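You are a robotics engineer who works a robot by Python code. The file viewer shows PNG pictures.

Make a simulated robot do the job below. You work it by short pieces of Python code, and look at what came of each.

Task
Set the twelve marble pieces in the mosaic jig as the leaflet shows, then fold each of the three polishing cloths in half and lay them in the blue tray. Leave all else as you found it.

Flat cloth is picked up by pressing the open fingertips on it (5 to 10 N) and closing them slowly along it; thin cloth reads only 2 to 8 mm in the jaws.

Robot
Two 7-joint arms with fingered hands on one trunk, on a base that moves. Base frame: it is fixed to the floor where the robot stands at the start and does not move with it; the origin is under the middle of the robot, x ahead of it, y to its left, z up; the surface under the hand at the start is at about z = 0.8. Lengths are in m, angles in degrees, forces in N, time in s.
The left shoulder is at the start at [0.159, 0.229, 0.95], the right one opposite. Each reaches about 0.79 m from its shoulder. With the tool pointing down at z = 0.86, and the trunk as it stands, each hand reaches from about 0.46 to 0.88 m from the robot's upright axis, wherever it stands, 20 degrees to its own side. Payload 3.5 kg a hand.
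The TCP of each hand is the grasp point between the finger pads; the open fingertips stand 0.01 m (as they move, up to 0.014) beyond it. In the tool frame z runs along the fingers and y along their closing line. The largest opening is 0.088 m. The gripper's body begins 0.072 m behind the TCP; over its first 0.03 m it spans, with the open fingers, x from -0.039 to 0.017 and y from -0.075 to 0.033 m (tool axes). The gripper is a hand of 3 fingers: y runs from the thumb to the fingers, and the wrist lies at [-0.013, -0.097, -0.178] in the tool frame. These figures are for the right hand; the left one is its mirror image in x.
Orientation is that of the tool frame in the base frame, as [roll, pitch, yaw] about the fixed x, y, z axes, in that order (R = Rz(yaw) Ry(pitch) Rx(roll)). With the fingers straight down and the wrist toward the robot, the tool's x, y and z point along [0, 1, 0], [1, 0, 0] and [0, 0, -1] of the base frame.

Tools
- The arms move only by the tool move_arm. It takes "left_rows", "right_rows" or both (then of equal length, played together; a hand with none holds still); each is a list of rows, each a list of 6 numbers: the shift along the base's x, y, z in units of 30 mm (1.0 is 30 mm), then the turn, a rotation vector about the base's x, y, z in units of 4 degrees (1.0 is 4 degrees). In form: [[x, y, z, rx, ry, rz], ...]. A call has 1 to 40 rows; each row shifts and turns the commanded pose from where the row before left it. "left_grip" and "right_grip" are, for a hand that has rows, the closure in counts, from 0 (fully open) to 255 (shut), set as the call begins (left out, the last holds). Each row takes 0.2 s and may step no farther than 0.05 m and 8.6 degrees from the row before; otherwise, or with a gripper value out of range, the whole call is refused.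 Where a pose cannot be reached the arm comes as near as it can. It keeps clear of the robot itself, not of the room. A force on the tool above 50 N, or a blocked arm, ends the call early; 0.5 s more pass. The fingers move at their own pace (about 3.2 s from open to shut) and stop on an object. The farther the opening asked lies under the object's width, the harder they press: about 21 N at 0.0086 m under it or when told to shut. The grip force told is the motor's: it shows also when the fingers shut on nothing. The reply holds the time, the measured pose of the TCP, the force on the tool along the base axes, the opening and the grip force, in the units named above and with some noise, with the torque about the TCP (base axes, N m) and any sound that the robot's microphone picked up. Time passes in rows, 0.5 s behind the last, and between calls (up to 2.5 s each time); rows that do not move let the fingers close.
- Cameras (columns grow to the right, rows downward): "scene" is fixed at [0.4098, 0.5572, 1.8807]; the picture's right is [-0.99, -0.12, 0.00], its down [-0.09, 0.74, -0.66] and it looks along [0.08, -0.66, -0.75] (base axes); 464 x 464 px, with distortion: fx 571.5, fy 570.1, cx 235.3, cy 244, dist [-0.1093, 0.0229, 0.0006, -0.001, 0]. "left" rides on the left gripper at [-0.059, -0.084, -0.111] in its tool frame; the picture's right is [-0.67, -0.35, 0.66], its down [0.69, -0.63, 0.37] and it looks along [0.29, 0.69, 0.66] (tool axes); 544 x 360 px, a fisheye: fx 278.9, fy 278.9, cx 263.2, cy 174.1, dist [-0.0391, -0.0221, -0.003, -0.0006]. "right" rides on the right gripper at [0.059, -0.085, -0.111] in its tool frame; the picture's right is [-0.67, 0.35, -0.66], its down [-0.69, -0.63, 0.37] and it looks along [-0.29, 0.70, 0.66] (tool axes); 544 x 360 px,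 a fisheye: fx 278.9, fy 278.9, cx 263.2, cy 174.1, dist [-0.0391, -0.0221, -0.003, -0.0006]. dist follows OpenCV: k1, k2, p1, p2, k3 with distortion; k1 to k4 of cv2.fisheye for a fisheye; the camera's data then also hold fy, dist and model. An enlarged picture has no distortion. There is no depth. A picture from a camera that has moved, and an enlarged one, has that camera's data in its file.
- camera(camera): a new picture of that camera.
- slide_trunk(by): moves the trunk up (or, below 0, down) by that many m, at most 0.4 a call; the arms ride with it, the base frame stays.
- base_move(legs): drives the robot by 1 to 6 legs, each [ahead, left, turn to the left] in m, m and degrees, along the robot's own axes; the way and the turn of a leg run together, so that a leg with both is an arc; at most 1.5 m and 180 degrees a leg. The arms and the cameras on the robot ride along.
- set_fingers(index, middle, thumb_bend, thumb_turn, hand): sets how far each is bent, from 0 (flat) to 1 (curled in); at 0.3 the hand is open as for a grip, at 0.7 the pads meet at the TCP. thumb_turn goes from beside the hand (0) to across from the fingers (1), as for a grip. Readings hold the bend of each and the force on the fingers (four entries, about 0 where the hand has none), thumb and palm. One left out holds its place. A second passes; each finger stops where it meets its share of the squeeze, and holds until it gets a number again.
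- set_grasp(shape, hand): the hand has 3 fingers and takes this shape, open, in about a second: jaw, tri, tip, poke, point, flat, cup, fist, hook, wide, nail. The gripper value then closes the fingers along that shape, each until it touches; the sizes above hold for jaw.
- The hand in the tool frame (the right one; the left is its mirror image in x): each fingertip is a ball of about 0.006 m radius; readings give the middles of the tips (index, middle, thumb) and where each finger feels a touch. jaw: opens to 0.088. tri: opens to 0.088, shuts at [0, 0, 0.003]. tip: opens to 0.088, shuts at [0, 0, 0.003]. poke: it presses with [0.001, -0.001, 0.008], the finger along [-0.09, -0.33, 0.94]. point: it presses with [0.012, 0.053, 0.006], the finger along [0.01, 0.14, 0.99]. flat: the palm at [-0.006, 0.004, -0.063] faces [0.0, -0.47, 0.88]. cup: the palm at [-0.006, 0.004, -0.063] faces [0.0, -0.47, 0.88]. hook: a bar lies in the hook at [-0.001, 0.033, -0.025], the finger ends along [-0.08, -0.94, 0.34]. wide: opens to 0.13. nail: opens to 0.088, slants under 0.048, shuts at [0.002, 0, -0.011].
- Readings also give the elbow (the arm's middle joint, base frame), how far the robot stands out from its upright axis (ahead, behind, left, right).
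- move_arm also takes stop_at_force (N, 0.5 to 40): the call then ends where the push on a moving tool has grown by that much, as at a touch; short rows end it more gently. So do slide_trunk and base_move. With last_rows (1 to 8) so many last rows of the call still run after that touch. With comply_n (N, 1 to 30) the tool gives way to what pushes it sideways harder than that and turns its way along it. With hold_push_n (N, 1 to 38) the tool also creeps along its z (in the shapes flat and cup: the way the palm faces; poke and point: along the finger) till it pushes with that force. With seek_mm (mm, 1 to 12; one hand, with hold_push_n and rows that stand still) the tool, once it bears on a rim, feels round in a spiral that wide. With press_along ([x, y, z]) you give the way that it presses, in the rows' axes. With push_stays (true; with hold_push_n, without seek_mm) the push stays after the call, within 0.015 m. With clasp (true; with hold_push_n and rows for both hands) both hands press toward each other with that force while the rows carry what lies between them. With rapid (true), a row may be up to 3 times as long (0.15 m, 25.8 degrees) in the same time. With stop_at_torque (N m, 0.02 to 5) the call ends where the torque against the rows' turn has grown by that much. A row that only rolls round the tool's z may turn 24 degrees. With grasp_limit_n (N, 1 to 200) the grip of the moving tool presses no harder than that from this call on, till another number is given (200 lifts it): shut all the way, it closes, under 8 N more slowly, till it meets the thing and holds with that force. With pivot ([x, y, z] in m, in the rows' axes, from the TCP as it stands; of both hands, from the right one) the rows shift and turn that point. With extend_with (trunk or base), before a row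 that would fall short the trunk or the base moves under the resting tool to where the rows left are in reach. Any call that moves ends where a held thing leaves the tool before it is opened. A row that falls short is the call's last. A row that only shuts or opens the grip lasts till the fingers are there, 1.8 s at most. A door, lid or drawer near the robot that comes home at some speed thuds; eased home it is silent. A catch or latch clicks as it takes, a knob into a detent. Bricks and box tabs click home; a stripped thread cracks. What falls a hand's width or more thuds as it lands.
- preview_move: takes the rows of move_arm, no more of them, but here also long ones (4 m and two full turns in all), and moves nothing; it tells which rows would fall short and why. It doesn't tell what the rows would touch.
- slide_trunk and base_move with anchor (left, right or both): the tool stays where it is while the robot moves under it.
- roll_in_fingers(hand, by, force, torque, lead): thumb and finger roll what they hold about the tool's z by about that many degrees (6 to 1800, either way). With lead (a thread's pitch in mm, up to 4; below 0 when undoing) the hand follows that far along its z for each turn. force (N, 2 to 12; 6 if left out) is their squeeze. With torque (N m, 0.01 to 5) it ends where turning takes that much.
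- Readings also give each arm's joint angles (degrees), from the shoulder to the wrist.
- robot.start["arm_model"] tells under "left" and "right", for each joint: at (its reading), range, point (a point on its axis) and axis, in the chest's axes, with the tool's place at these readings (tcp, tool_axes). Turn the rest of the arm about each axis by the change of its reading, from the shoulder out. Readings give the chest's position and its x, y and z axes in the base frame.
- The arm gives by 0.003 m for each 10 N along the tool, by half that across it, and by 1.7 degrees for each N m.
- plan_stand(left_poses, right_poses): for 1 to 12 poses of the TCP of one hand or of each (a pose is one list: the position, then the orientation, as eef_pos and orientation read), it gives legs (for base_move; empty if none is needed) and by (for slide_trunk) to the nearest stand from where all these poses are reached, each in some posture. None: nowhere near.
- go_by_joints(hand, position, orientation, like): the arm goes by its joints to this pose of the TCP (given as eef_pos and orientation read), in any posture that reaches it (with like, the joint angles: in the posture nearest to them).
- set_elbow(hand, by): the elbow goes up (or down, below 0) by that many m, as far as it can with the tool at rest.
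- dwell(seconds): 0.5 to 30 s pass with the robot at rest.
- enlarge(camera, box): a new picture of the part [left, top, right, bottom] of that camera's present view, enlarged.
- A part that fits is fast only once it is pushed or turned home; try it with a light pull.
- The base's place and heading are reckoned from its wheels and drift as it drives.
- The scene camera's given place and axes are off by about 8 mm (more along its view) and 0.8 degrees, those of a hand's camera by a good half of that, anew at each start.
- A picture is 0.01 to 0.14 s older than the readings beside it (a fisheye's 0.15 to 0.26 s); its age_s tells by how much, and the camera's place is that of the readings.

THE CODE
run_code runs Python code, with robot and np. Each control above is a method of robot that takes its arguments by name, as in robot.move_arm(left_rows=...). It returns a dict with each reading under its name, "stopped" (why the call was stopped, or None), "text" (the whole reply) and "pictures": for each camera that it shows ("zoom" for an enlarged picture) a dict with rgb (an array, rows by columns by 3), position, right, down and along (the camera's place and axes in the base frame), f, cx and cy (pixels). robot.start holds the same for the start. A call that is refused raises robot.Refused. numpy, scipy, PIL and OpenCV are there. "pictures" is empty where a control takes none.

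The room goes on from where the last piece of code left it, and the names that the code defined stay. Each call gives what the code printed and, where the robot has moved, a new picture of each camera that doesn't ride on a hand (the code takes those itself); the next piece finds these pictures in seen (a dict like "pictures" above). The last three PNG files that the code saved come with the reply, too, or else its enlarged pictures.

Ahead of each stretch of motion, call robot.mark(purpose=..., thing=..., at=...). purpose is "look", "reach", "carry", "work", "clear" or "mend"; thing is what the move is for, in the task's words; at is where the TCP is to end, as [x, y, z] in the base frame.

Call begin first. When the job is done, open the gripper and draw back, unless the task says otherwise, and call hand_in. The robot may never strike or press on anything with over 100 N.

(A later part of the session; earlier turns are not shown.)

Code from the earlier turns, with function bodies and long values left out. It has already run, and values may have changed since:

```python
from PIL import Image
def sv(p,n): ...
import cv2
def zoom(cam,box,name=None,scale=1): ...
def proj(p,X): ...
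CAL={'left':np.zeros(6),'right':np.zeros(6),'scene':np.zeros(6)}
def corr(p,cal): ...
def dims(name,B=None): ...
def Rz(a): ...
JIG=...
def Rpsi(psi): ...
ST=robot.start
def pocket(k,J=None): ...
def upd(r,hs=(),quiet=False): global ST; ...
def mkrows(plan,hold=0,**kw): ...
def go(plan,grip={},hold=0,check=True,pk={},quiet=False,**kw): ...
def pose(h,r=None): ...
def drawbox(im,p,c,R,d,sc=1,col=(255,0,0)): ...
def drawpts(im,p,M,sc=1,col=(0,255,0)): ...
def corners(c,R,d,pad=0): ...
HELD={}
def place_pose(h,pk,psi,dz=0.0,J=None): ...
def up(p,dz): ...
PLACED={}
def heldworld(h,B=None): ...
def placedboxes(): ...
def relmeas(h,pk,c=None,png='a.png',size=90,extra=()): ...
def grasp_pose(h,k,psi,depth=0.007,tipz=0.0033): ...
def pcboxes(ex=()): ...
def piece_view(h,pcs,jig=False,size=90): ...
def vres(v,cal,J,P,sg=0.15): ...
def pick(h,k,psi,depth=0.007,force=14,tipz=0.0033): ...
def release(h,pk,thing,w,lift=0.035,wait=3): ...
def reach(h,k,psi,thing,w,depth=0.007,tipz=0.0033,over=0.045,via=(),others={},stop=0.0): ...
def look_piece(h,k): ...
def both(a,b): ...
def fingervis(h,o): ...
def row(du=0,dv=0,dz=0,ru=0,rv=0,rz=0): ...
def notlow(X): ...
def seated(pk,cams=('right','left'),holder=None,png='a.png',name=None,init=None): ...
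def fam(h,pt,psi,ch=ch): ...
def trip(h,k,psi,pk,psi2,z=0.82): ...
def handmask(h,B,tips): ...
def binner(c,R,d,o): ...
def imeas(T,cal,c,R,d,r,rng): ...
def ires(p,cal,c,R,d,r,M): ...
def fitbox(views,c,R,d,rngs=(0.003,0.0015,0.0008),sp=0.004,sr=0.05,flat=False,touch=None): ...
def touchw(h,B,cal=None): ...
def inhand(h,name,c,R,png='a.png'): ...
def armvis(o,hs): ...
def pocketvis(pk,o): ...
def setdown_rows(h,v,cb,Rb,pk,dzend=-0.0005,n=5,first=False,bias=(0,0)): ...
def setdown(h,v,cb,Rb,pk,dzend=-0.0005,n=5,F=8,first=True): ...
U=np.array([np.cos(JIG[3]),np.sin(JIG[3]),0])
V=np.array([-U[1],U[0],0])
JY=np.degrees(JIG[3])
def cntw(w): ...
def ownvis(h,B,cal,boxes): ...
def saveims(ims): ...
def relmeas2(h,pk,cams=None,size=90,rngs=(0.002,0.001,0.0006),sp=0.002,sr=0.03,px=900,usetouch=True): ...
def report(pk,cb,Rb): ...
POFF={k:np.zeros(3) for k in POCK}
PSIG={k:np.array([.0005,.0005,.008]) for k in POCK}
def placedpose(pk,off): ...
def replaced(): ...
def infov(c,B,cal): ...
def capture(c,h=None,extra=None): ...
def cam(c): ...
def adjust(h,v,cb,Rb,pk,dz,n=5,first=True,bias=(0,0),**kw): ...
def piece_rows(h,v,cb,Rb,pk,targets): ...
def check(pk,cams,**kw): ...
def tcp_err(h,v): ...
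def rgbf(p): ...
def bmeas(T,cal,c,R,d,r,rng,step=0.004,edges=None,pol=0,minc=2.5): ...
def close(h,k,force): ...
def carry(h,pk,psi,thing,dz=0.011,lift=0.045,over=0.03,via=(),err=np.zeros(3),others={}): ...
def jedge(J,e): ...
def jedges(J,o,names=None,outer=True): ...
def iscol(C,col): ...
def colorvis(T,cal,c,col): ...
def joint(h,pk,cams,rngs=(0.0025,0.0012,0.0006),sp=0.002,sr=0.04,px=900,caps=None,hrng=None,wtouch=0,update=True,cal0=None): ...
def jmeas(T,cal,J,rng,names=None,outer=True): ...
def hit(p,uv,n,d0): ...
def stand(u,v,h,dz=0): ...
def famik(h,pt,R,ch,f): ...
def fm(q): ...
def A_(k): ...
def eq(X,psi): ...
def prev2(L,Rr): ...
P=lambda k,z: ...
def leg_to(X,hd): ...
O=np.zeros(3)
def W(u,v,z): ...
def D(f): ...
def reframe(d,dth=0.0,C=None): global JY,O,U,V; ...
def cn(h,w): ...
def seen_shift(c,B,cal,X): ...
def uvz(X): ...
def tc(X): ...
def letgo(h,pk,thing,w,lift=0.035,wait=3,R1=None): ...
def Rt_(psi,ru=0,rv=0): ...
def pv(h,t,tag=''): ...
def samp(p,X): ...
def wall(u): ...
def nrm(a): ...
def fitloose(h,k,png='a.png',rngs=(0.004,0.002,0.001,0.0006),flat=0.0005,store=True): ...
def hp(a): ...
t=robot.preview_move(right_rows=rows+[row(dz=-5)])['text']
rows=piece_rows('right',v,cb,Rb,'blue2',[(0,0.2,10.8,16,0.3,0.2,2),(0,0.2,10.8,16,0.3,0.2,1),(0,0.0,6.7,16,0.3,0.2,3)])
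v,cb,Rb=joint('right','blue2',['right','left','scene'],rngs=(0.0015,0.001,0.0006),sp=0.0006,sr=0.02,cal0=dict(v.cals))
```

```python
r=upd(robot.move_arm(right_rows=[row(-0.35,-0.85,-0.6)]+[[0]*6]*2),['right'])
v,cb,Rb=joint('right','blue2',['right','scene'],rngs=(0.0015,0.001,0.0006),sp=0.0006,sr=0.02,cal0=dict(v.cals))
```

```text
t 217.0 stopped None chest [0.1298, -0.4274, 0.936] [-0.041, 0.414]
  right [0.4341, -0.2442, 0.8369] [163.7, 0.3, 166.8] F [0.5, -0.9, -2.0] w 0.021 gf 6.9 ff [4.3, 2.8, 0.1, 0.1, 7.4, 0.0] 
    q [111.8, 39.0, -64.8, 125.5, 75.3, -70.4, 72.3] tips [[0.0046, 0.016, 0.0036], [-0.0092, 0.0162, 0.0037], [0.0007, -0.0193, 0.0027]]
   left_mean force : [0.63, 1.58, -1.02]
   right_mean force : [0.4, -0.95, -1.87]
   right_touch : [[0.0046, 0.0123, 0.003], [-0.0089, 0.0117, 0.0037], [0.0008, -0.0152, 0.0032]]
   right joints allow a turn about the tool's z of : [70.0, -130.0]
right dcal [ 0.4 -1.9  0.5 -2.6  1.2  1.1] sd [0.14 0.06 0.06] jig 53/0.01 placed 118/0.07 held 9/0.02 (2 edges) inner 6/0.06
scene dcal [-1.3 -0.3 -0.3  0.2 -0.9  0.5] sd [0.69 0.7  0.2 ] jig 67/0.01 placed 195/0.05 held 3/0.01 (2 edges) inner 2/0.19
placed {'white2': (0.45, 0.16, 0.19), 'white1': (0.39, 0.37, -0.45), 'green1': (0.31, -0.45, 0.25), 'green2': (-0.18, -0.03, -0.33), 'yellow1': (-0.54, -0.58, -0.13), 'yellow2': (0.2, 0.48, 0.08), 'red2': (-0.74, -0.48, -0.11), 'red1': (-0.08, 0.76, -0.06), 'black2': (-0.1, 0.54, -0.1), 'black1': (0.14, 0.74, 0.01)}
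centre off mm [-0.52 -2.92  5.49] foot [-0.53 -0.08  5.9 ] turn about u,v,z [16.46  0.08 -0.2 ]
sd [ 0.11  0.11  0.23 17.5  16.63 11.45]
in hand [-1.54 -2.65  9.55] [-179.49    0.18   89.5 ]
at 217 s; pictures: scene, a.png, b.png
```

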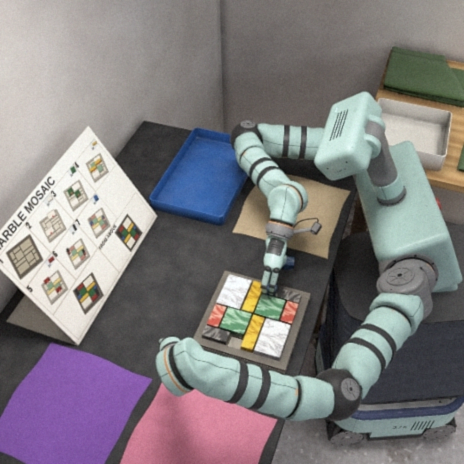

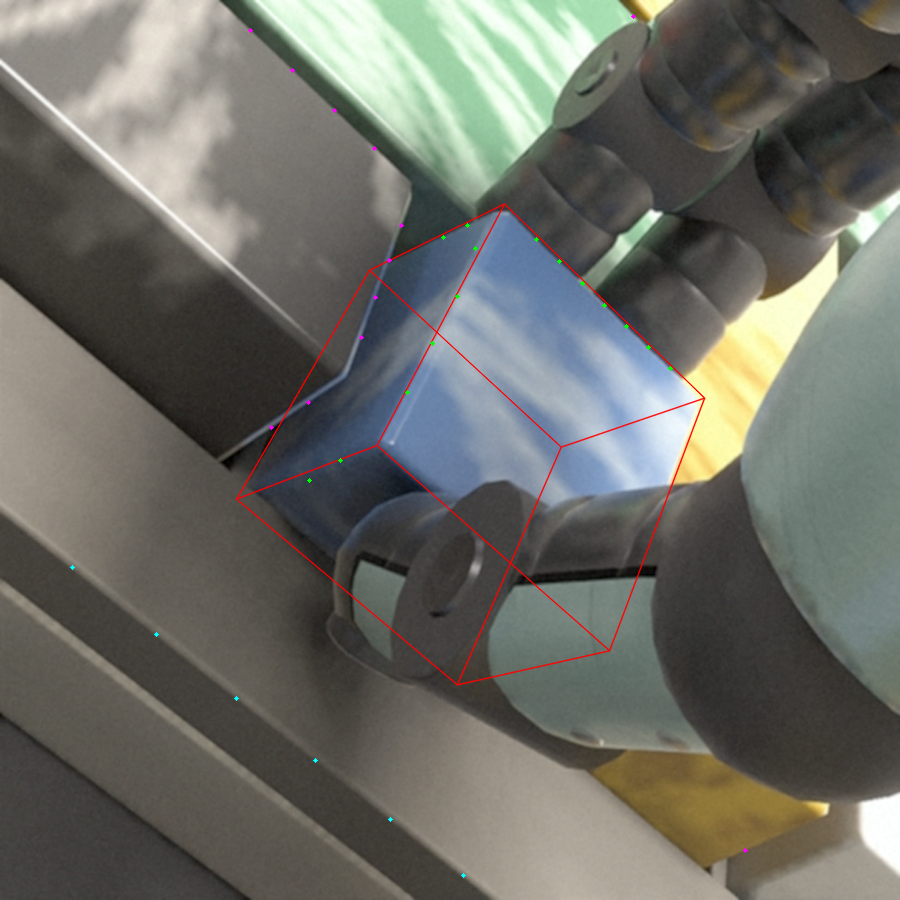

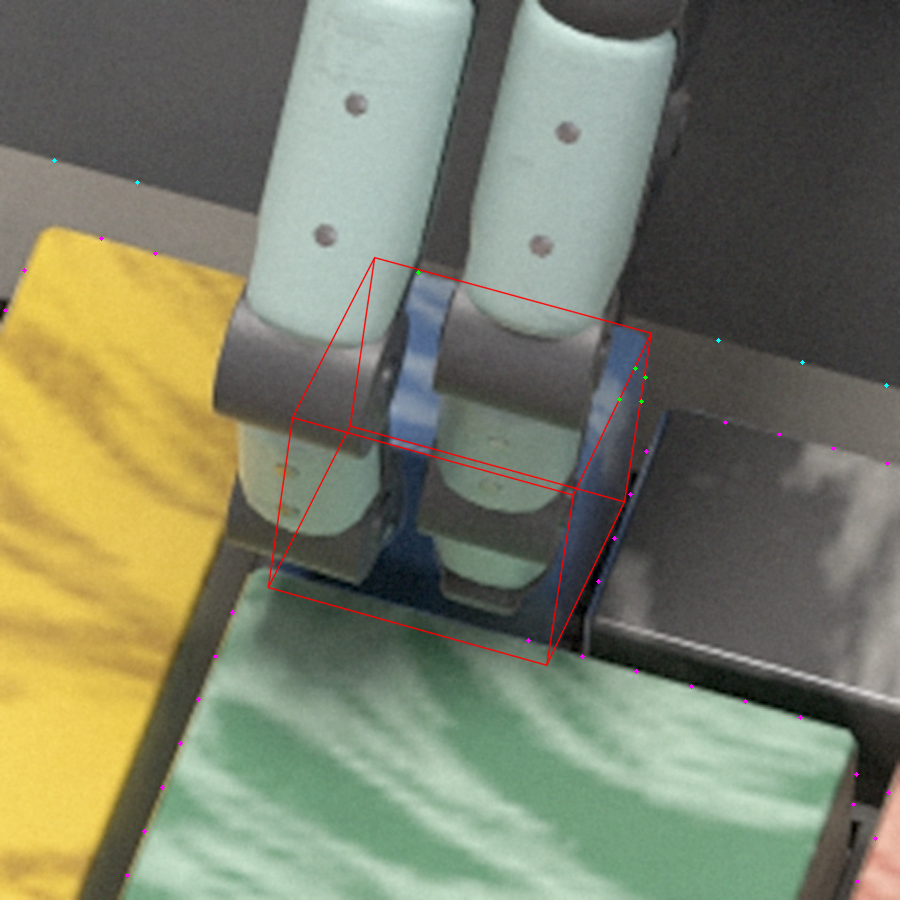

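```python
r=letgo('right','blue2','blue marble piece',0.038,lift=0.035)
print([l for l in r['text'].split('\n') if 'sound' in l or 'heard' in l])
check('blue2',['right','left','scene'],cal0={**dict(v.cals),'left':CAL['left']+np.array([2.2,0.1,-2,2,2.6,2])/1000})
```

```text
t 219.8 stopped None chest [0.1298, -0.4274, 0.936] [-0.041, 0.414]
  right [0.4343, -0.2447, 0.8713] [163.8, 0.3, 166.8] F [0.8, -1.4, -2.4] w 0.035 gf 0.1 ff [0.1, 0.1, 0.0, 0.0, 0.0, 0.0] 
    q [116.4, 40.3, -62.5, 124.1, 82.0, -70.9, 71.3] tips [[0.0049, 0.0246, 0.0042], [-0.0095, 0.0251, 0.0042], [-0.0006, -0.0257, 0.0032]]
   right joints allow a turn about the tool's z of : [70.0, -120.0]
[]
right dcal [-1.3 -0.7  1.5 -2.9  1.2  1.6] sd [0.15 0.08 0.05] jig 54/0.01 placed 155/0.06
left dcal [ 2.3 -0.1 -2.1  2.1  2.8  1.6] sd [0.16 0.11 0.15] jig 53/0.01 placed 182/0.05
scene dcal [-1.  -0.1 -0.3  0.  -0.8  0.2] sd [0.66 0.67 0.19] jig 68/0.01 placed 201/0.04
placed {'white2': (0.46, 0.19, 0.18), 'white1': (0.37, 0.34, -0.45), 'green1': (0.3, -0.45, 0.27), 'green2': (-0.14, -0.07, -0.32), 'yellow1': (-0.48, -0.58, -0.13), 'yellow2': (0.23, 0.48, 0.05), 'red2': (-0.69, -0.47, -0.12), 'red1': (-0.08, 0.77, -0.09), 'black2': (-0.06, 0.5, -0.1), 'black1': (0.16, 0.79, 0.01), 'blue2': (-0.58, -0.78, -0.09)}
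centre off mm [-0.6  -0.75 -0.18] foot [-0.61 -0.7  -0.18] turn about u,v,z [ 0.33  0.06 -0.18]
['10 pts 2 edges med 0.01 | inner 9 med 0.14', '9 pts 2 edges med 0.03 | inner 4 med 0.02', '5 pts 3 edges med 0.02 | inner 8 med 0.11'] [ 0.1  0.1  0.1 14.5  9.4  7.1]
at 220 s; pictures: scene, a.png, b.png, c.png
```

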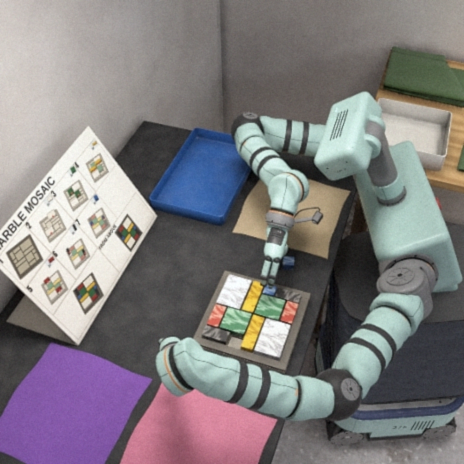

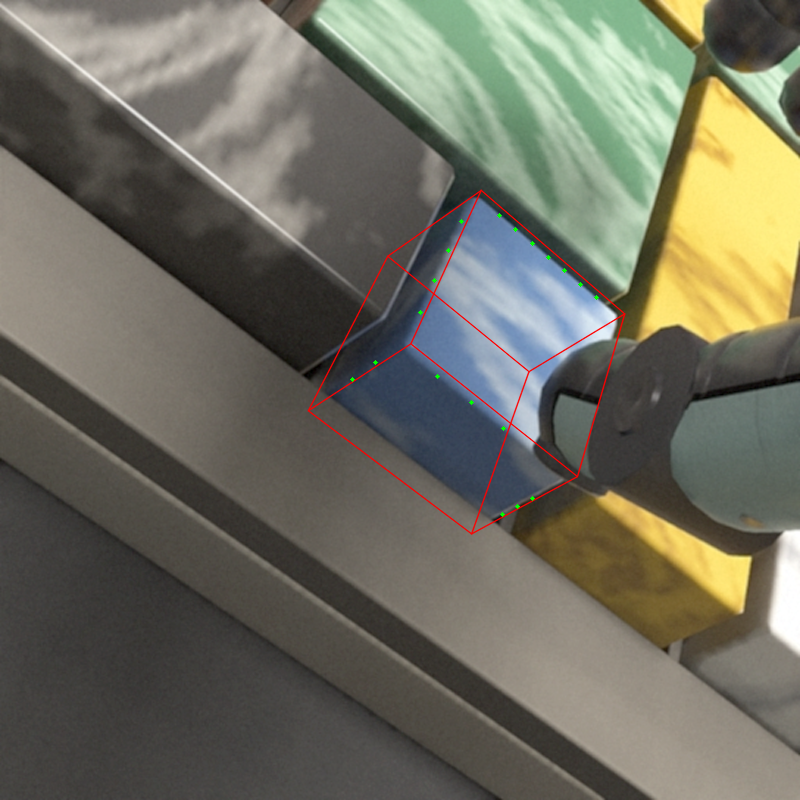

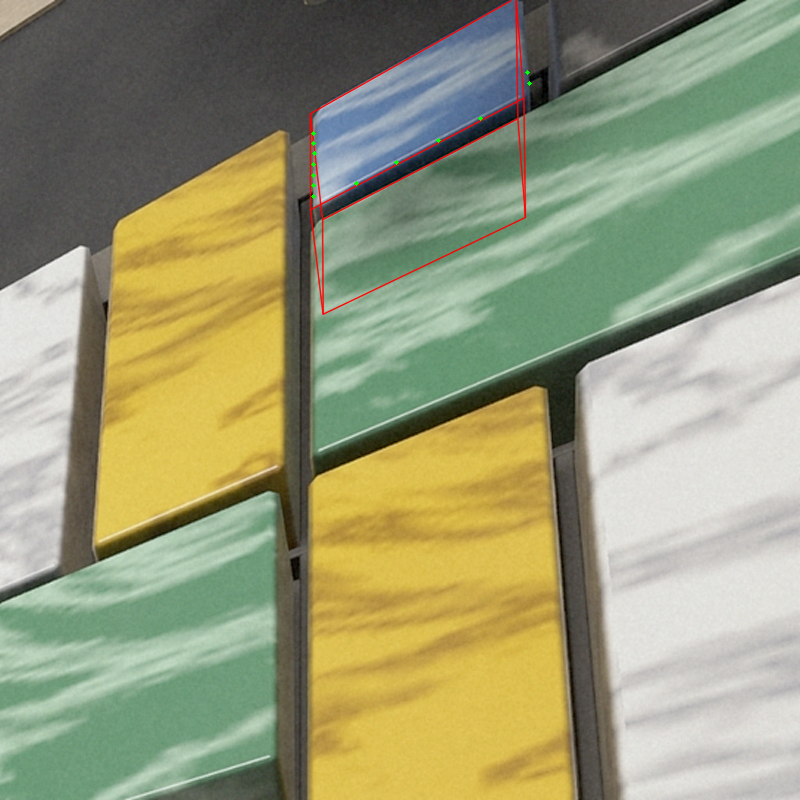

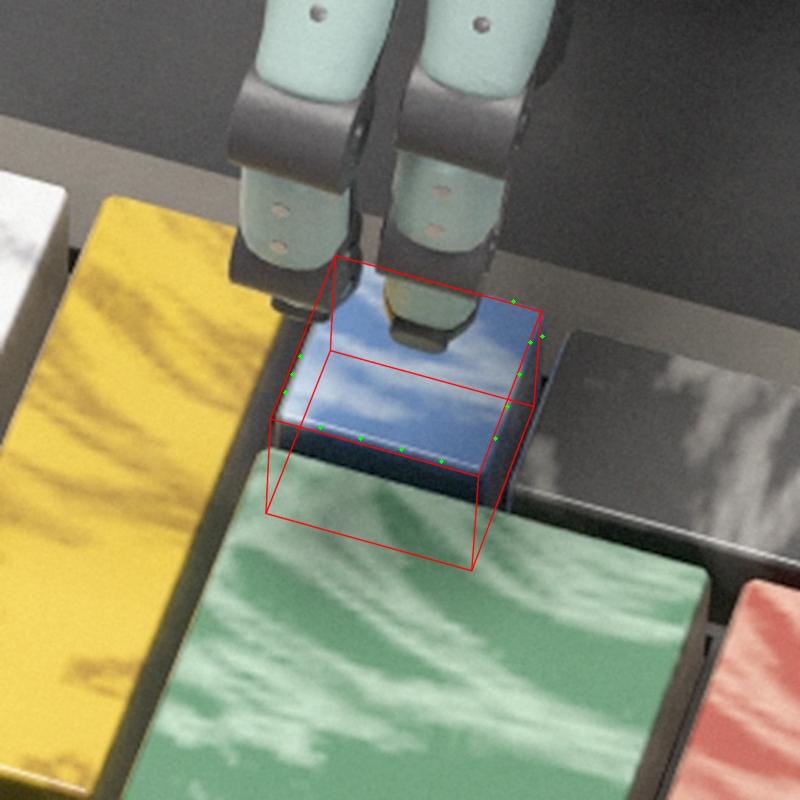

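```python
POFF['blue2']=np.array([-0.00055,-0.0006,-0.002]); PSIG['blue2']=np.array([0.0002,0.0002,0.005]); replaced()
sv(cam('right'),'a.png'); sv(cam('left'),'b.png')
x0,y0,h0=ST['robot x, y, heading']; print(tc([x0,y0,0]),h0-JY)
def emu(S):
    """map poses as seen from stand S=(u,v,heading rel. table) into the present stand"""
    x0,y0,h0=ST['robot x, y, heading']; X=W(S[0],S[1],0); Rr=Rz(np.radians(h0-(JY+S[2])))
    return lambda p,R:(Rr@(np.array(p)-X)+[x0,y0,0],Rr@R)
c=pocket('blue1')+[0,0,0.019]
for S in [(0.02,0.277,0),(0.02,0.22,0),(0.02,0.15,0),(0.0,0.2,10),(0.02,0.1,10),(0.06,0.0,10)]:
    E=emu(S)
    t=[(up(c,0.05),Rpsi(JY+90)),(up(c,0.024),Rpsi(JY+90)),(up(c,0.012),Rt_(JY+90,-16)),(up(c,0.005),Rt_(JY+90,-16)),(up(c,0.04),Rt_(JY+90,-16))]
    pv('right',[E(*x) for x in t],str(S))
```

```text
[ 0.12129749 -0.4190762   0.        ] 21.616701194191165
(0.02, 0.277, 0) every row is in reach
(0.02, 0.22, 0) every row is in reach
(0.02, 0.15, 0) every row is in reach
(0.0, 0.2, 10) every row is in reach
(0.02, 0.1, 10) every row is in reach
(0.06, 0.0, 10) every row is in reach
at 220 s; pictures: scene, a.png, b.png
```

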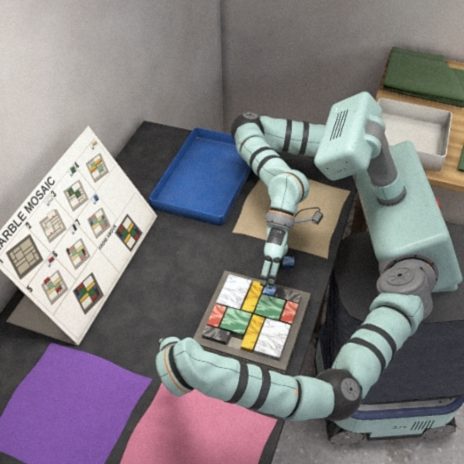

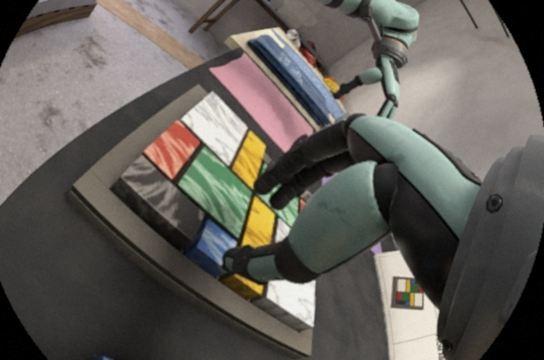

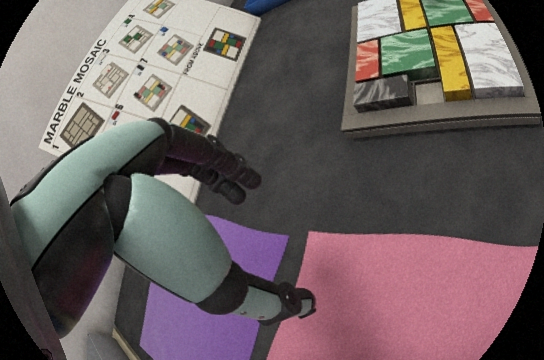

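```python
z=corr(zoom('right',[0,0,240,160],'a.png',2),CAL['right'])
B=corr(cam('right'),CAL['right'])
uu,vv=np.meshgrid(np.arange(-0.8,0.8,0.004),np.arange(2.6,-0.2,-0.004))
def ortho_tab(p,uu,vv,zv):
    X=O+uu[...,None]*U+vv[...,None]*V+np.array([0,0,zv])
    uv=proj(p,X.reshape(-1,3)).reshape(*uu.shape,2).astype(np.float32)
    return cv2.remap(np.ascontiguousarray(p['rgb']),uv[...,0],uv[...,1],cv2.INTER_LINEAR)
im=ortho_tab(B,uu,vv,0.0)
im=cv2.resize(im,None,fx=1.5,fy=1.5)
for u in np.arange(-0.8,0.8,0.2):
    x=int((u+0.8)/0.004*1.5); cv2.line(im,(x,0),(x,im.shape[0]),(255,255,0),1); cv2.putText(im,'%.1f'%u,(x+2,12),0,0.4,(255,255,0))
for v_ in np.arange(0,2.6,0.2):
    y=int((2.6-v_)/0.004*1.5); cv2.line(im,(0,y),(im.shape[1],y),(255,255,0),1); cv2.putText(im,'%.1f'%v_,(2,y-2),0,0.4,(255,255,0))
Image.fromarray(im).save('b.png')
```

```text
at 220 s; pictures: a.png, b.png
```

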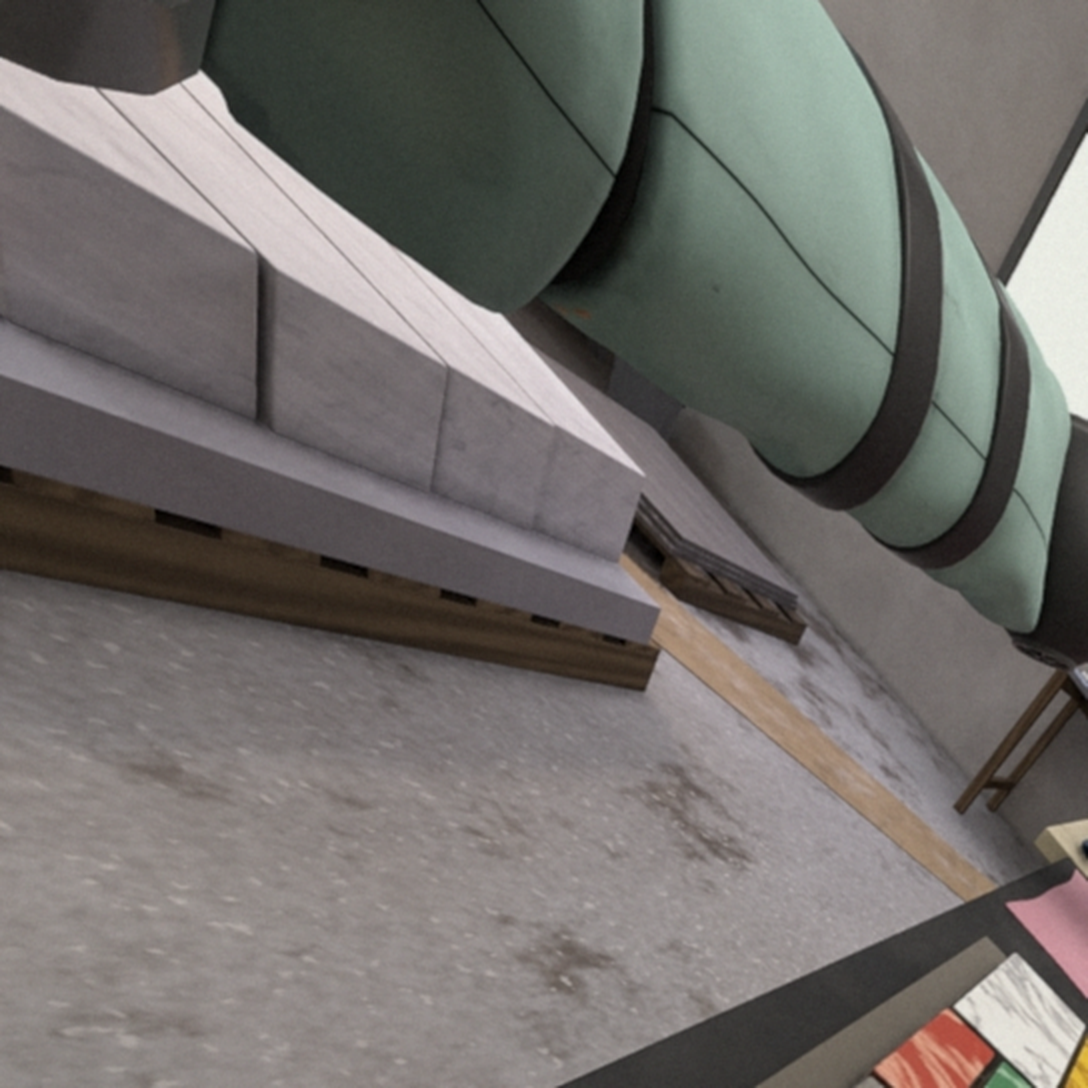

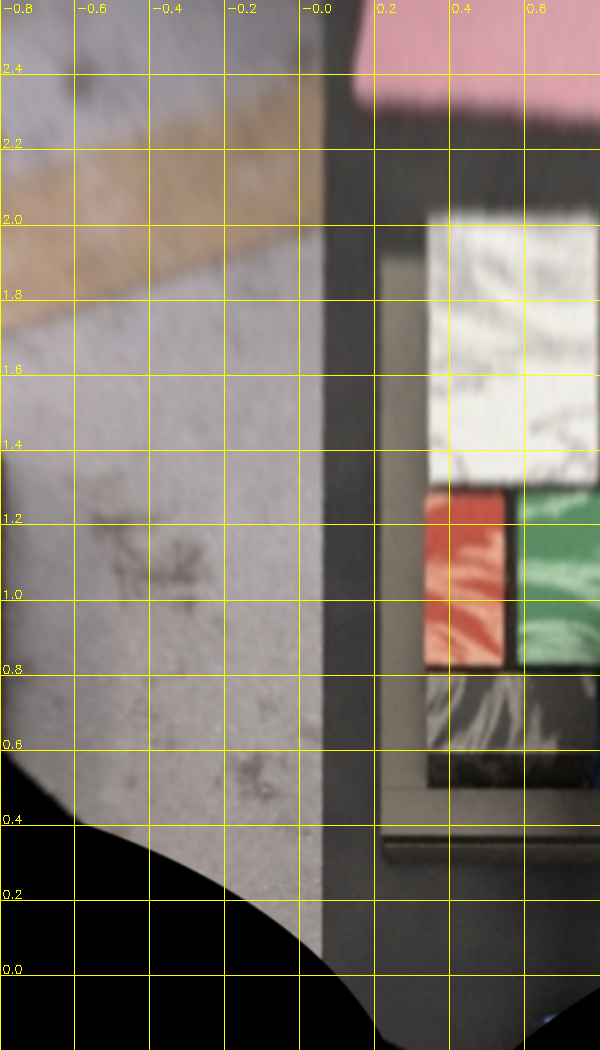

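```python
fitloose('right','blueA','b.png') if False else None
pg,Rg=grasp_pose('right','blueA',A_('blueA')+90,0.0040,0.0030)
pg=pg+Rg@np.array([0.0005,0,0])
wp=[(up(pg,0.045),Rg),(up(pg,0.022),Rg,0.014),(up(pg,0.002),Rg,0.012)]
robot.mark(purpose='reach',thing='last blue marble piece',at=pg.tolist())
r=go({'right':wp},{'right':cn('right',0.042)},hold=4)
if r is not None:
    print((pose('right')[0]-up(pg,0.002))*1000)
    fitloose('right','blueA','a.png')
```

```text
t 222.8 stopped None chest [0.1297, -0.4277, 0.9361] [-0.041, 0.414]
  right [0.396, -0.3414, 0.8218] [179.8, 0.2, -179.3] F [0.7, -0.4, -0.1] w 0.0409 gf 0.0 ff [0.0, 0.0, 0.0, 0.1, 0.1, 0.0] 
    q [114.6, 50.8, -64.3, 134.6, 103.1, -72.3, 53.6] tips [[0.0053, 0.0274, 0.0038], [-0.009, 0.027, 0.0028], [-0.0007, -0.0284, 0.0026]]
   left_mean force : [0.78, 1.49, -1.0]
   right_mean force : [0.76, 0.09, -0.64]
   right joints allow a turn about the tool's z of : [90.0, -80.0]
[-0.17327727  0.02100914  0.28527947]
blueA moved [ 0.8 -2.3 -0.8] eul [-0.   0.   0.4] in tool [-2.1 -3.1 12.2] tool [ 179.8    0.2 -179.3] ['24 pts 5 edges med 0.02 | inner 8 med 0.14'] [0.1 0.2 0.3 3.9 3.8 6.7]
at 223 s; pictures: scene, a.png
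```

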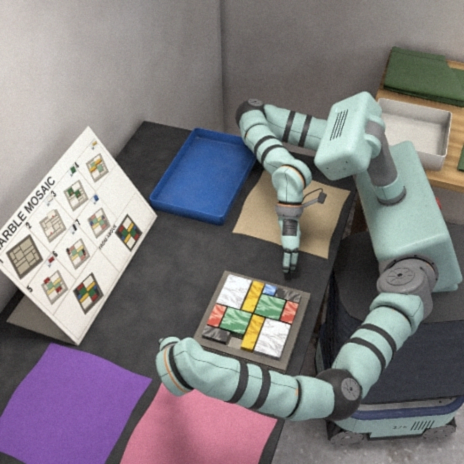

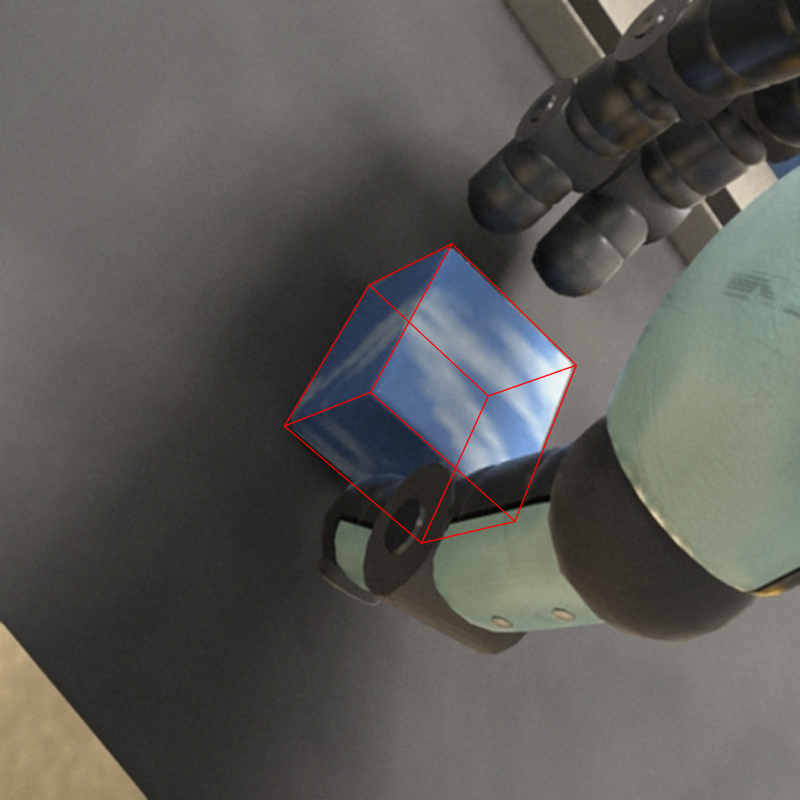

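```python
p0,R0=pose('right')
dp=R0@np.array([-0.0002,-0.0016,0])+[0,0,-0.0030]
r=upd(robot.move_arm(right_rows=[np.r_[dp/0.03,0,0,0].tolist()]),['right'])
close('right','blueA',7)
S4=(0.02,0.277,0)
E=emu(S4)
c=pocket('blue1')+[0,0,0.019]
cR=E(np.r_[c[:2],0.89],Rpsi(JY+90)); cL=E(W(0.53,0.34,0.92),Rpsi(JY-45))
pR,RR=pose('right')
plan={'right':[(up(pR,0.05),RR,0.02),cR],'left':[(W(0.60,0.02,0.92),Rpsi(JY-35),0.02),(*cL,0.02)]}
rows=mkrows(plan,0); print(len(rows['left_rows']),robot.preview_move(**rows)['text'])
print(tc(cR[0]),tc(cL[0]),leg_to(W(*S4[:2],0),JY))
```

```text
t 223.2 stopped None chest [0.1298, -0.4278, 0.936] [-0.041, 0.414]
  right [0.3964, -0.3426, 0.8193] [179.8, 0.3, -179.3] F [1.1, -0.3, -0.2] w 0.0409 gf 0.0 ff [0.0, 0.0, 0.0, 0.0, 0.0, 0.1] 
    q [114.2, 51.0, -64.4, 134.9, 102.6, -72.2, 53.6] tips [[0.0053, 0.0274, 0.0038], [-0.009, 0.027, 0.0028], [-0.0007, -0.0284, 0.0026]]
   right joints allow a turn about the tool's z of : [90.0, -90.0]
t 224.7 stopped None chest [0.1296, -0.4277, 0.9361] [-0.041, 0.414]
  right [0.3961, -0.3428, 0.8193] [179.8, 0.2, -179.3] F [1.0, -0.1, 0.7] w 0.0224 gf 6.8 ff [4.9, 1.4, 0.1, 0.0, 6.1, 0.1] 
    q [114.2, 51.0, -64.4, 134.9, 102.7, -72.2, 53.6] tips [[0.005, 0.0155, 0.0039], [-0.0086, 0.0166, 0.0026], [0.0005, -0.0189, 0.002]]
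   left_mean force : [0.77, 1.49, -1.01]
   right_mean force : [1.1, -0.23, -0.03]
   right_touch : [[0.005, 0.0113, 0.0031], [-0.0094, 0.0122, 0.0039], [-0.0002, -0.0147, 0.0028]]
   right joints allow a turn about the tool's z of : [90.0, -90.0]
in hand [-2.7 -2.4 10.6] world eul [-0.05  0.    0.88] c [ 0.3989 -0.3457  0.8086] ['19 pts 4 edges med 0.02 | inner 7 med 0.13', 'touch [ 0.3  1.1 -1. ]'] sd [0.1 0.3 0.3 4.  3.8 7.3]
20 every row is in reach
left fingertips at the last pose, as now bent (base frame): [[0.549, -0.326, 0.917], [0.558, -0.315, 0.916], [0.488, -0.276, 0.917]]
right fingertips at the last pose, as now bent (base frame): [[0.542, -0.607, 0.886], [0.556, -0.604, 0.887], [0.553, -0.64, 0.888]]
[ 0.6694186  -0.47984499  0.89      ] [ 0.57221983 -0.17262531  0.92      ] [0.031215670353912348, 0.706908687320593, -21.616701194191165]
at 225 s; pictures: scene, a.png
```

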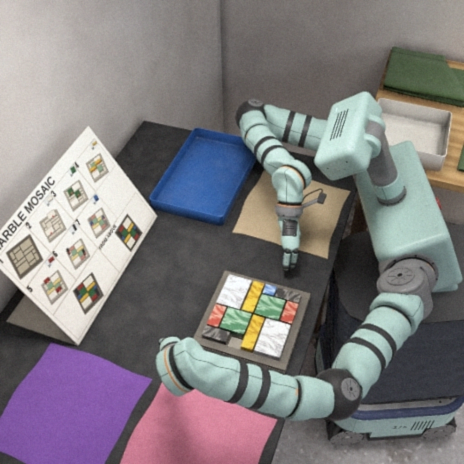

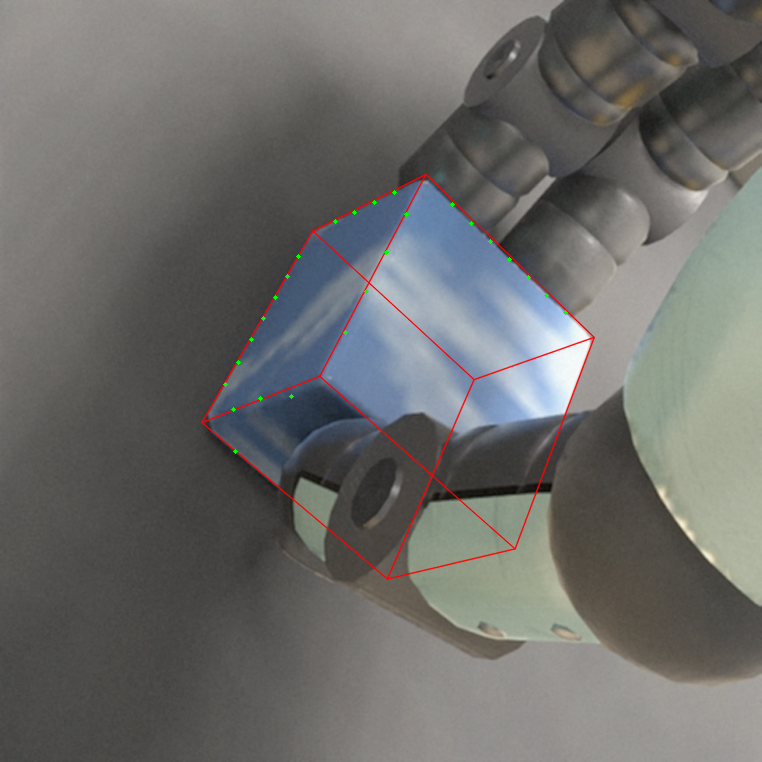

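```python
nm,ch,Rh=HELD['right']; HELD['right']=(nm,np.array([-0.0020,-0.0031,0.0096]),Rh)
robot.mark(purpose='carry',thing='last blue marble piece',at=up(c,0.005).tolist())
r=go(plan,{'left':cn('left',0.045)})
if r is not None and r['stopped'] is None:
    leg=leg_to(W(*S4[:2],0),JY); print(leg)
    r=upd(robot.base_move(legs=[leg]),['left','right'])
    print(r['robot x, y, heading'],tc(np.r_[r['robot x, y, heading'][:2],0]),tc(pose('right')[0]),tc(pose('left')[0]))
    print(r['text'][:300])
```

```text
t 229.8 stopped None chest [0.1302, -0.4293, 0.9354] [-0.041, 0.414]
  right [0.5493, -0.6207, 0.89] [-180.0, -0.1, -170.7] F [1.0, -1.4, -1.2] w 0.0217 gf 7.1 ff [4.9, 1.4, 0.0, 0.1, 6.3, 0.1] 
    q [85.3, 98.4, -37.0, 110.7, 163.9, -95.2, -20.0] tips [[0.0052, 0.015, 0.0026], [-0.0086, 0.0166, 0.0026], [0.0007, -0.0204, 0.0015]]
  left [0.5208, -0.2998, 0.9202] [-179.7, -0.2, 54.1] F [-0.1, 0.3, -0.4] w 0.0454 gf 0.0 ff [0.1, 0.1, 0.0, 0.0, 0.0, 0.0] 
    q [114.1, 66.4, -49.7, 120.7, 119.0, -95.4, 67.7] tips [[-0.0047, 0.0281, 0.0047], [0.0097, 0.0289, 0.0028], [0.0003, -0.029, 0.0025]]
   right_touch : [[0.0046, 0.0112, 0.0029], [-0.0093, 0.0111, 0.0034], [0.0011, -0.015, 0.0031]]
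   left joints allow a turn about the tool's z of : [70.0, -100.0]
   right joints allow a turn about the tool's z of : [130.0, 0.0]
[0.031215670353912348, 0.706908687320593, -21.616701194191165]
t 234.0 stopped None chest [0.1726, 0.2454, 0.9353] [-0.041, 0.414]
  left [0.5837, 0.2229, 0.9201] [-179.7, -0.2, 32.6] F [0.3, 1.8, -1.1] w 0.0454 gf 0.1 ff [0.0, 0.0, 0.1, 0.1, 0.0, 0.1] 
    q [114.1, 66.4, -49.7, 120.7, 119.0, -95.4, 67.7] tips [[-0.0047, 0.0281, 0.0047], [0.0097, 0.0289, 0.0028], [0.0003, -0.029, 0.0025]]
  right [0.4927, -0.0866, 0.8898] [-180.0, -0.1, 167.7] F [2.1, -0.9, -2.5] w 0.0211 gf 6.2 ff [4.8, 1.7, 0.0, 0.0, 6.5, 0.0] 
    q [85.3, 98.4, -37.0, 110.7, 163.9, -95.2, -20.0] tips [[0.0056, 0.0153, 0.0031], [-0.0091, 0.016, 0.0042], [-0.0005, -0.0193, 0.0018]]
   right_touch : [[0.0049, 0.0108, 0.0026], [-0.0095, 0.0116, 0.003], [0.0004, -0.0146, 0.0035]]
[0.0705, 0.2704, -11.8] [0.01168421 0.29039507 0.        ] [0.5001693  0.03013649 0.8895827 ] [0.52284692 0.35133027 0.92011599]
t: 234.0
left_eef_pos: [0.5837, 0.2229, 0.9201]
left_orientation: [-179.7, -0.2, 32.6]
left_force: [0.3, 1.8, -1.1]
left_ft_torque: [-0.17, 0.13, -0.08]
left_grip_width: 0.0454
left_gripper_force: 0.1
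left_shape: jaw
left_bend: [0.49, 0.49, 0.49, 1.0]
left_finger forces: [0.0, 0.0, 0.1, 0.1, 0.0, 0.
at 234 s; pictures: scene
```

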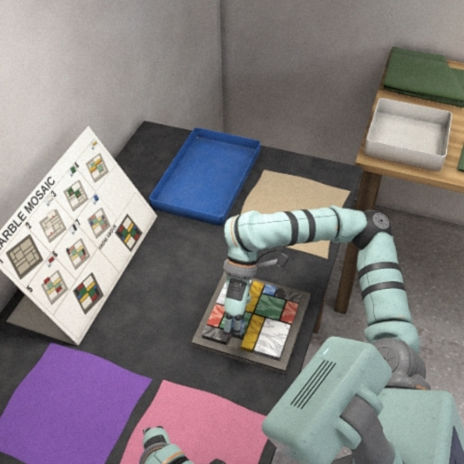

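```python
def jigview(cs,cals=None,zv=0.8324,png='a.png'):
    jc=tc(np.r_[JIG[:2],0]); res=0.0004
    uu,vv=np.meshgrid(np.arange(jc[0]+0.125,jc[0]-0.125,-res),np.arange(jc[1]+0.125,jc[1]-0.125,-res),indexing='ij')
    ims=[]
    for c_ in cs:
        cal=CAL[c_] if cals is None else cals[c_]
        B=corr(cam(c_),cal) if c_!='scene' else corr(zoom('scene',[185,255,320,390]),cal)
        im=ortho_tab(B,uu,vv,zv).copy()
        for k,(cc,RR) in PLACED.items():
            d=dims(k); q=tc(np.array([cc+RR@(np.array([a,b,0])*d/2) for a,b in ((1,1),(1,-1),(-1,-1),(-1,1))]))
            px=np.c_[(jc[1]+0.125-q[:,1])/res,(jc[0]+0.125-q[:,0])/res]
            cv2.polylines(im,[px.astype(np.int32)],True,(255,0,255),1)
        ims.append(im)
    Image.fromarray(np.hstack(ims)).save(png)
print(dims('white1'))
jigview(['right','left'])
```

```text
[0.0868 0.0568 0.0199]
at 234 s; pictures: a.png
```

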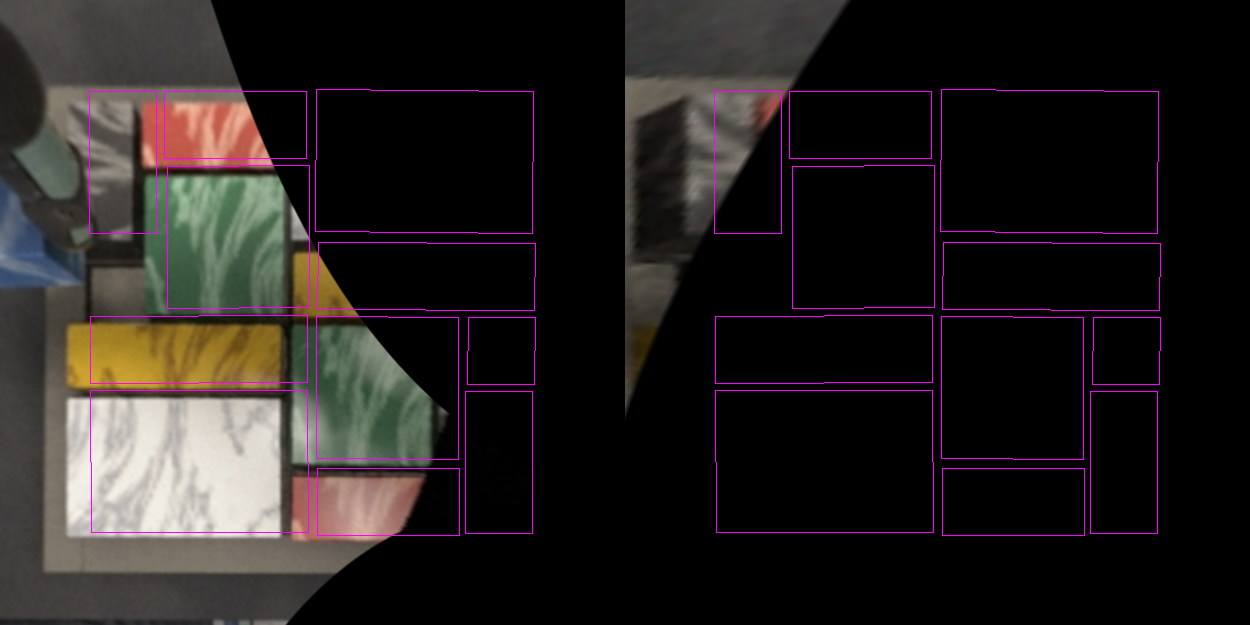

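```python
reframe(0.0096*V-0.0028*U)
v0=joint(None,None,['right'],rngs=(0.003,0.0015,0.0008,0.0006),update=False)
d_,w_=seen_shift('right',cam('right'),v0.cals['right'],pocket('blue1'))
print(uvz(d_)*1000,w_)
reframe(d_,w_[2],C=pocket('blue1'))
v,cb,Rb=joint('right','blue1',['right','scene'],rngs=(0.002,0.001,0.0006),sp=0.0006,sr=0.02)
```

```text
right dcal [-0.7 -0.2 -1.2 -2.6  1.2  6.5] sd [0.16 0.15 0.09] jig 48/0.03 placed 155/0.03
placed {'white2': (0.47, 0.11, 0.23), 'white1': (0.39, 0.3, -0.43), 'green1': (0.27, -0.55, 0.28), 'green2': (-0.16, -0.07, -0.31), 'yellow1': (-0.53, -0.61, -0.14), 'yellow2': (0.28, 0.43, 0.07), 'red2': (-0.73, -0.48, -0.12), 'red1': (-0.13, 0.73, -0.04), 'black2': (-0.1, 0.54, -0.1), 'black1': (0.12, 0.74, 0.01), 'blue2': (-0.55, -0.6, -0.11)}
[ 0.92542365  0.65255481 -0.52045204] [ 0.08700482  0.15062043 -0.36674097]
right dcal [ 0.1 -0.6 -0.3  1.2 -0.6  2.3] sd [0.14 0.14 0.09] jig 43/0.02 placed 154/0.04 held 20/0.08 (4 edges) inner 7/0.13
scene dcal [-0.9  0.2 -0.4 -0.2 -0.7 -0.1] sd [0.58 0.65 0.15] jig 92/0.02 placed 152/0.05 held 12/0.06 (5 edges) inner 4/0.16
placed {'white2': (0.5, 0.13, 0.23), 'white1': (0.39, 0.31, -0.46), 'green1': (0.3, -0.51, 0.29), 'green2': (-0.09, -0.06, -0.32), 'yellow1': (-0.49, -0.59, -0.13), 'yellow2': (0.34, 0.48, -0.01), 'red2': (-0.68, -0.47, -0.18), 'red1': (-0.08, 0.77, -0.03), 'black2': (-0.12, 0.53, -0.09), 'black1': (0.09, 0.76, 0.01), 'blue2': (-0.56, -0.51, -0.09)}
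centre off mm [-2.82 -1.41 57.25] foot [-2.89 -1.5  57.25] turn about u,v,z [-0.48  0.39  2.27]
sd [ 0.09  0.09  0.12 13.45 12.51 10.11]
in hand [-2.49 -2.77 10.42] [179.63  -0.38 178.04]
at 234 s; pictures: a.png, b.png
```

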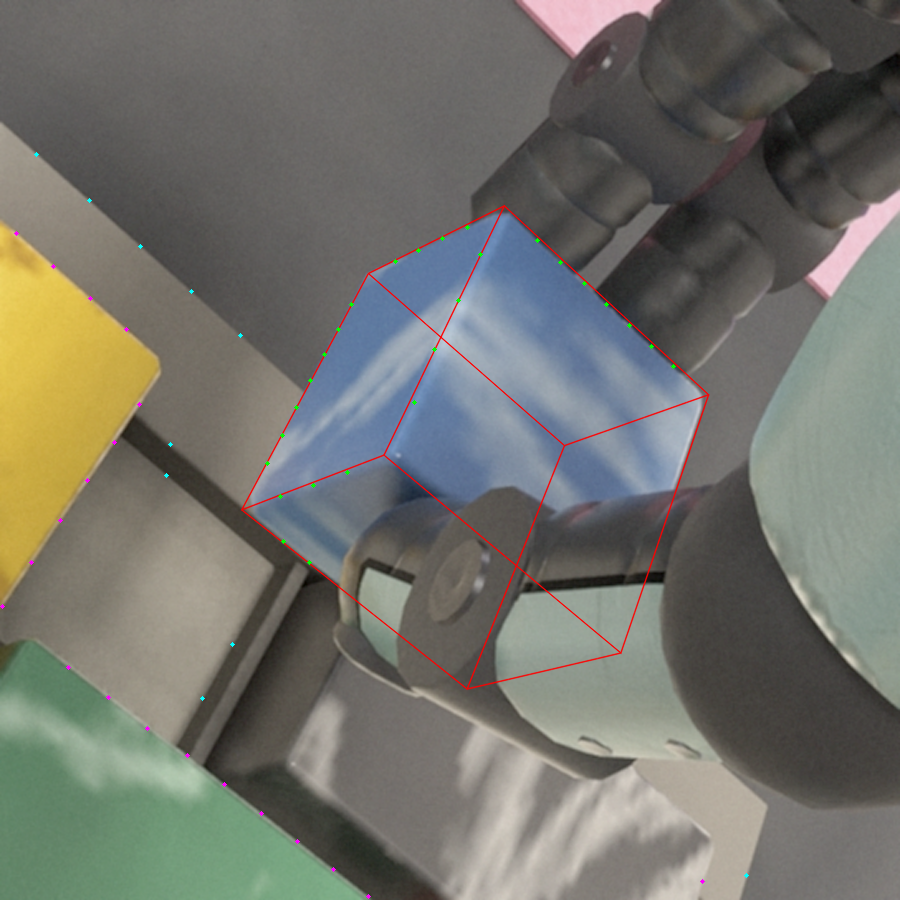

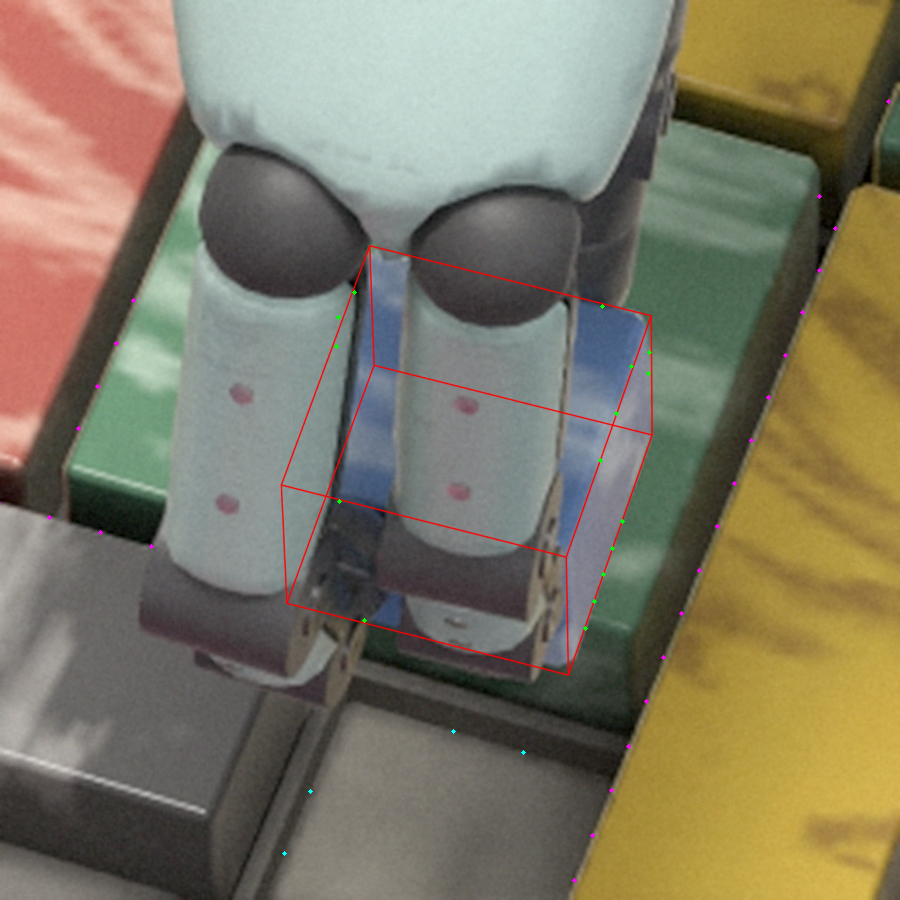

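```python
rows=piece_rows('right',v,cb,Rb,'blue1',[(0,-0.2,50,-1.5,0,0,1),(0,-0.2,26,-8,0,0,3),(0,-0.2,15,-11.5,0,0,3),(0,-0.2,10.8,-12,0,0,2)])
t=robot.preview_move(right_rows=rows+[row(dz=-5.5)])['text']; print(t)
if 'fall short' not in t:
    robot.mark(purpose='carry',thing='last blue marble piece',at=(pocket('blue1')+[0,0,0.025]).tolist())
    r=upd(robot.move_arm(right_rows=rows+[[0]*6]*4),['right'])
    v,cb,Rb=joint('right','blue1',['right','scene'],rngs=(0.0025,0.0012,0.0006),sp=0.0006,sr=0.02,cal0=dict(v.cals))
```

```text
step mm [ 2.84  1.76 -7.33] turn [-1.03 -0.41 -2.26]
step mm [ -0.06   2.31 -24.5 ] turn [-6.5   0.    0.02]
step mm [ -0.03   1.21 -11.38] turn [-3.5   0.    0.01]
step mm [-0.01  0.17 -4.26] turn [-0.5  0.   0. ]
every row is in reach
right fingertips at the last pose, as now bent (base frame): [[0.494, -0.067, 0.831], [0.509, -0.07, 0.83], [0.492, -0.1, 0.838]]
t 236.6 stopped None chest [0.1725, 0.2451, 0.9354] [-0.041, 0.414]
  right [0.4961, -0.0818, 0.8424] [-168.3, 0.8, 165.7] F [2.0, -0.2, -0.2] w 0.0211 gf 7.1 ff [4.9, 1.8, 0.1, 0.1, 6.5, 0.1] 
    q [86.8, 93.6, -41.1, 116.9, 149.2, -96.1, -9.5] tips [[0.0056, 0.0153, 0.0031], [-0.0098, 0.0161, 0.0035], [0.0005, -0.0194, 0.0034]]
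   left_mean force : [0.4, 1.67, -0.74]
   right_mean force : [2.05, -0.27, -0.17]
   right_touch : [[0.0058, 0.0116, 0.0033], [-0.0087, 0.0108, 0.0032], [0.0014, -0.0155, 0.0028]]
   right joints allow a turn about the tool's z of : [120.0, -20.0]
right dcal [ 0.7 -0.3  0.4  1.1 -1.2  2.4] sd [0.16 0.15 0.09] jig 26/0.01 placed 129/0.04 held 10/0.04 (3 edges) inner 7/0.20
scene dcal [-1.2 -0.4 -0.3  0.2 -0.9 -0.3] sd [0.73 0.86 0.17] jig 70/0.02 placed 94/0.06 held 3/0.03 (2 edges) inner 4/0.38
placed {'white2': (0.49, 0.1, 0.26), 'white1': (0.39, 0.31, -0.45), 'green1': (0.3, -0.57, 0.3), 'green2': (-0.12, -0.06, -0.33), 'yellow1': (-0.48, -0.59, -0.15), 'yellow2': (0.33, 0.45, -0.05), 'red2': (-0.64, -0.49, -0.23), 'red1': (-0.09, 0.73, -0.03), 'black2': (-0.15, 0.55, -0.09), 'black1': (0.01, 0.78, 0.01), 'blue2': (-0.56, -0.51, -0.09)}
centre off mm [-0.79  2.3  10.59] foot [-0.81  0.21 10.81] turn about u,v,z [-12.01  -0.02  -1.21]
sd [ 0.19  0.17  0.2  17.67 17.93 12.68]
in hand [-1.78 -3.01 10.3 ] [179.71  -0.58 179.3 ]
at 237 s; pictures: scene, a.png, b.png
```

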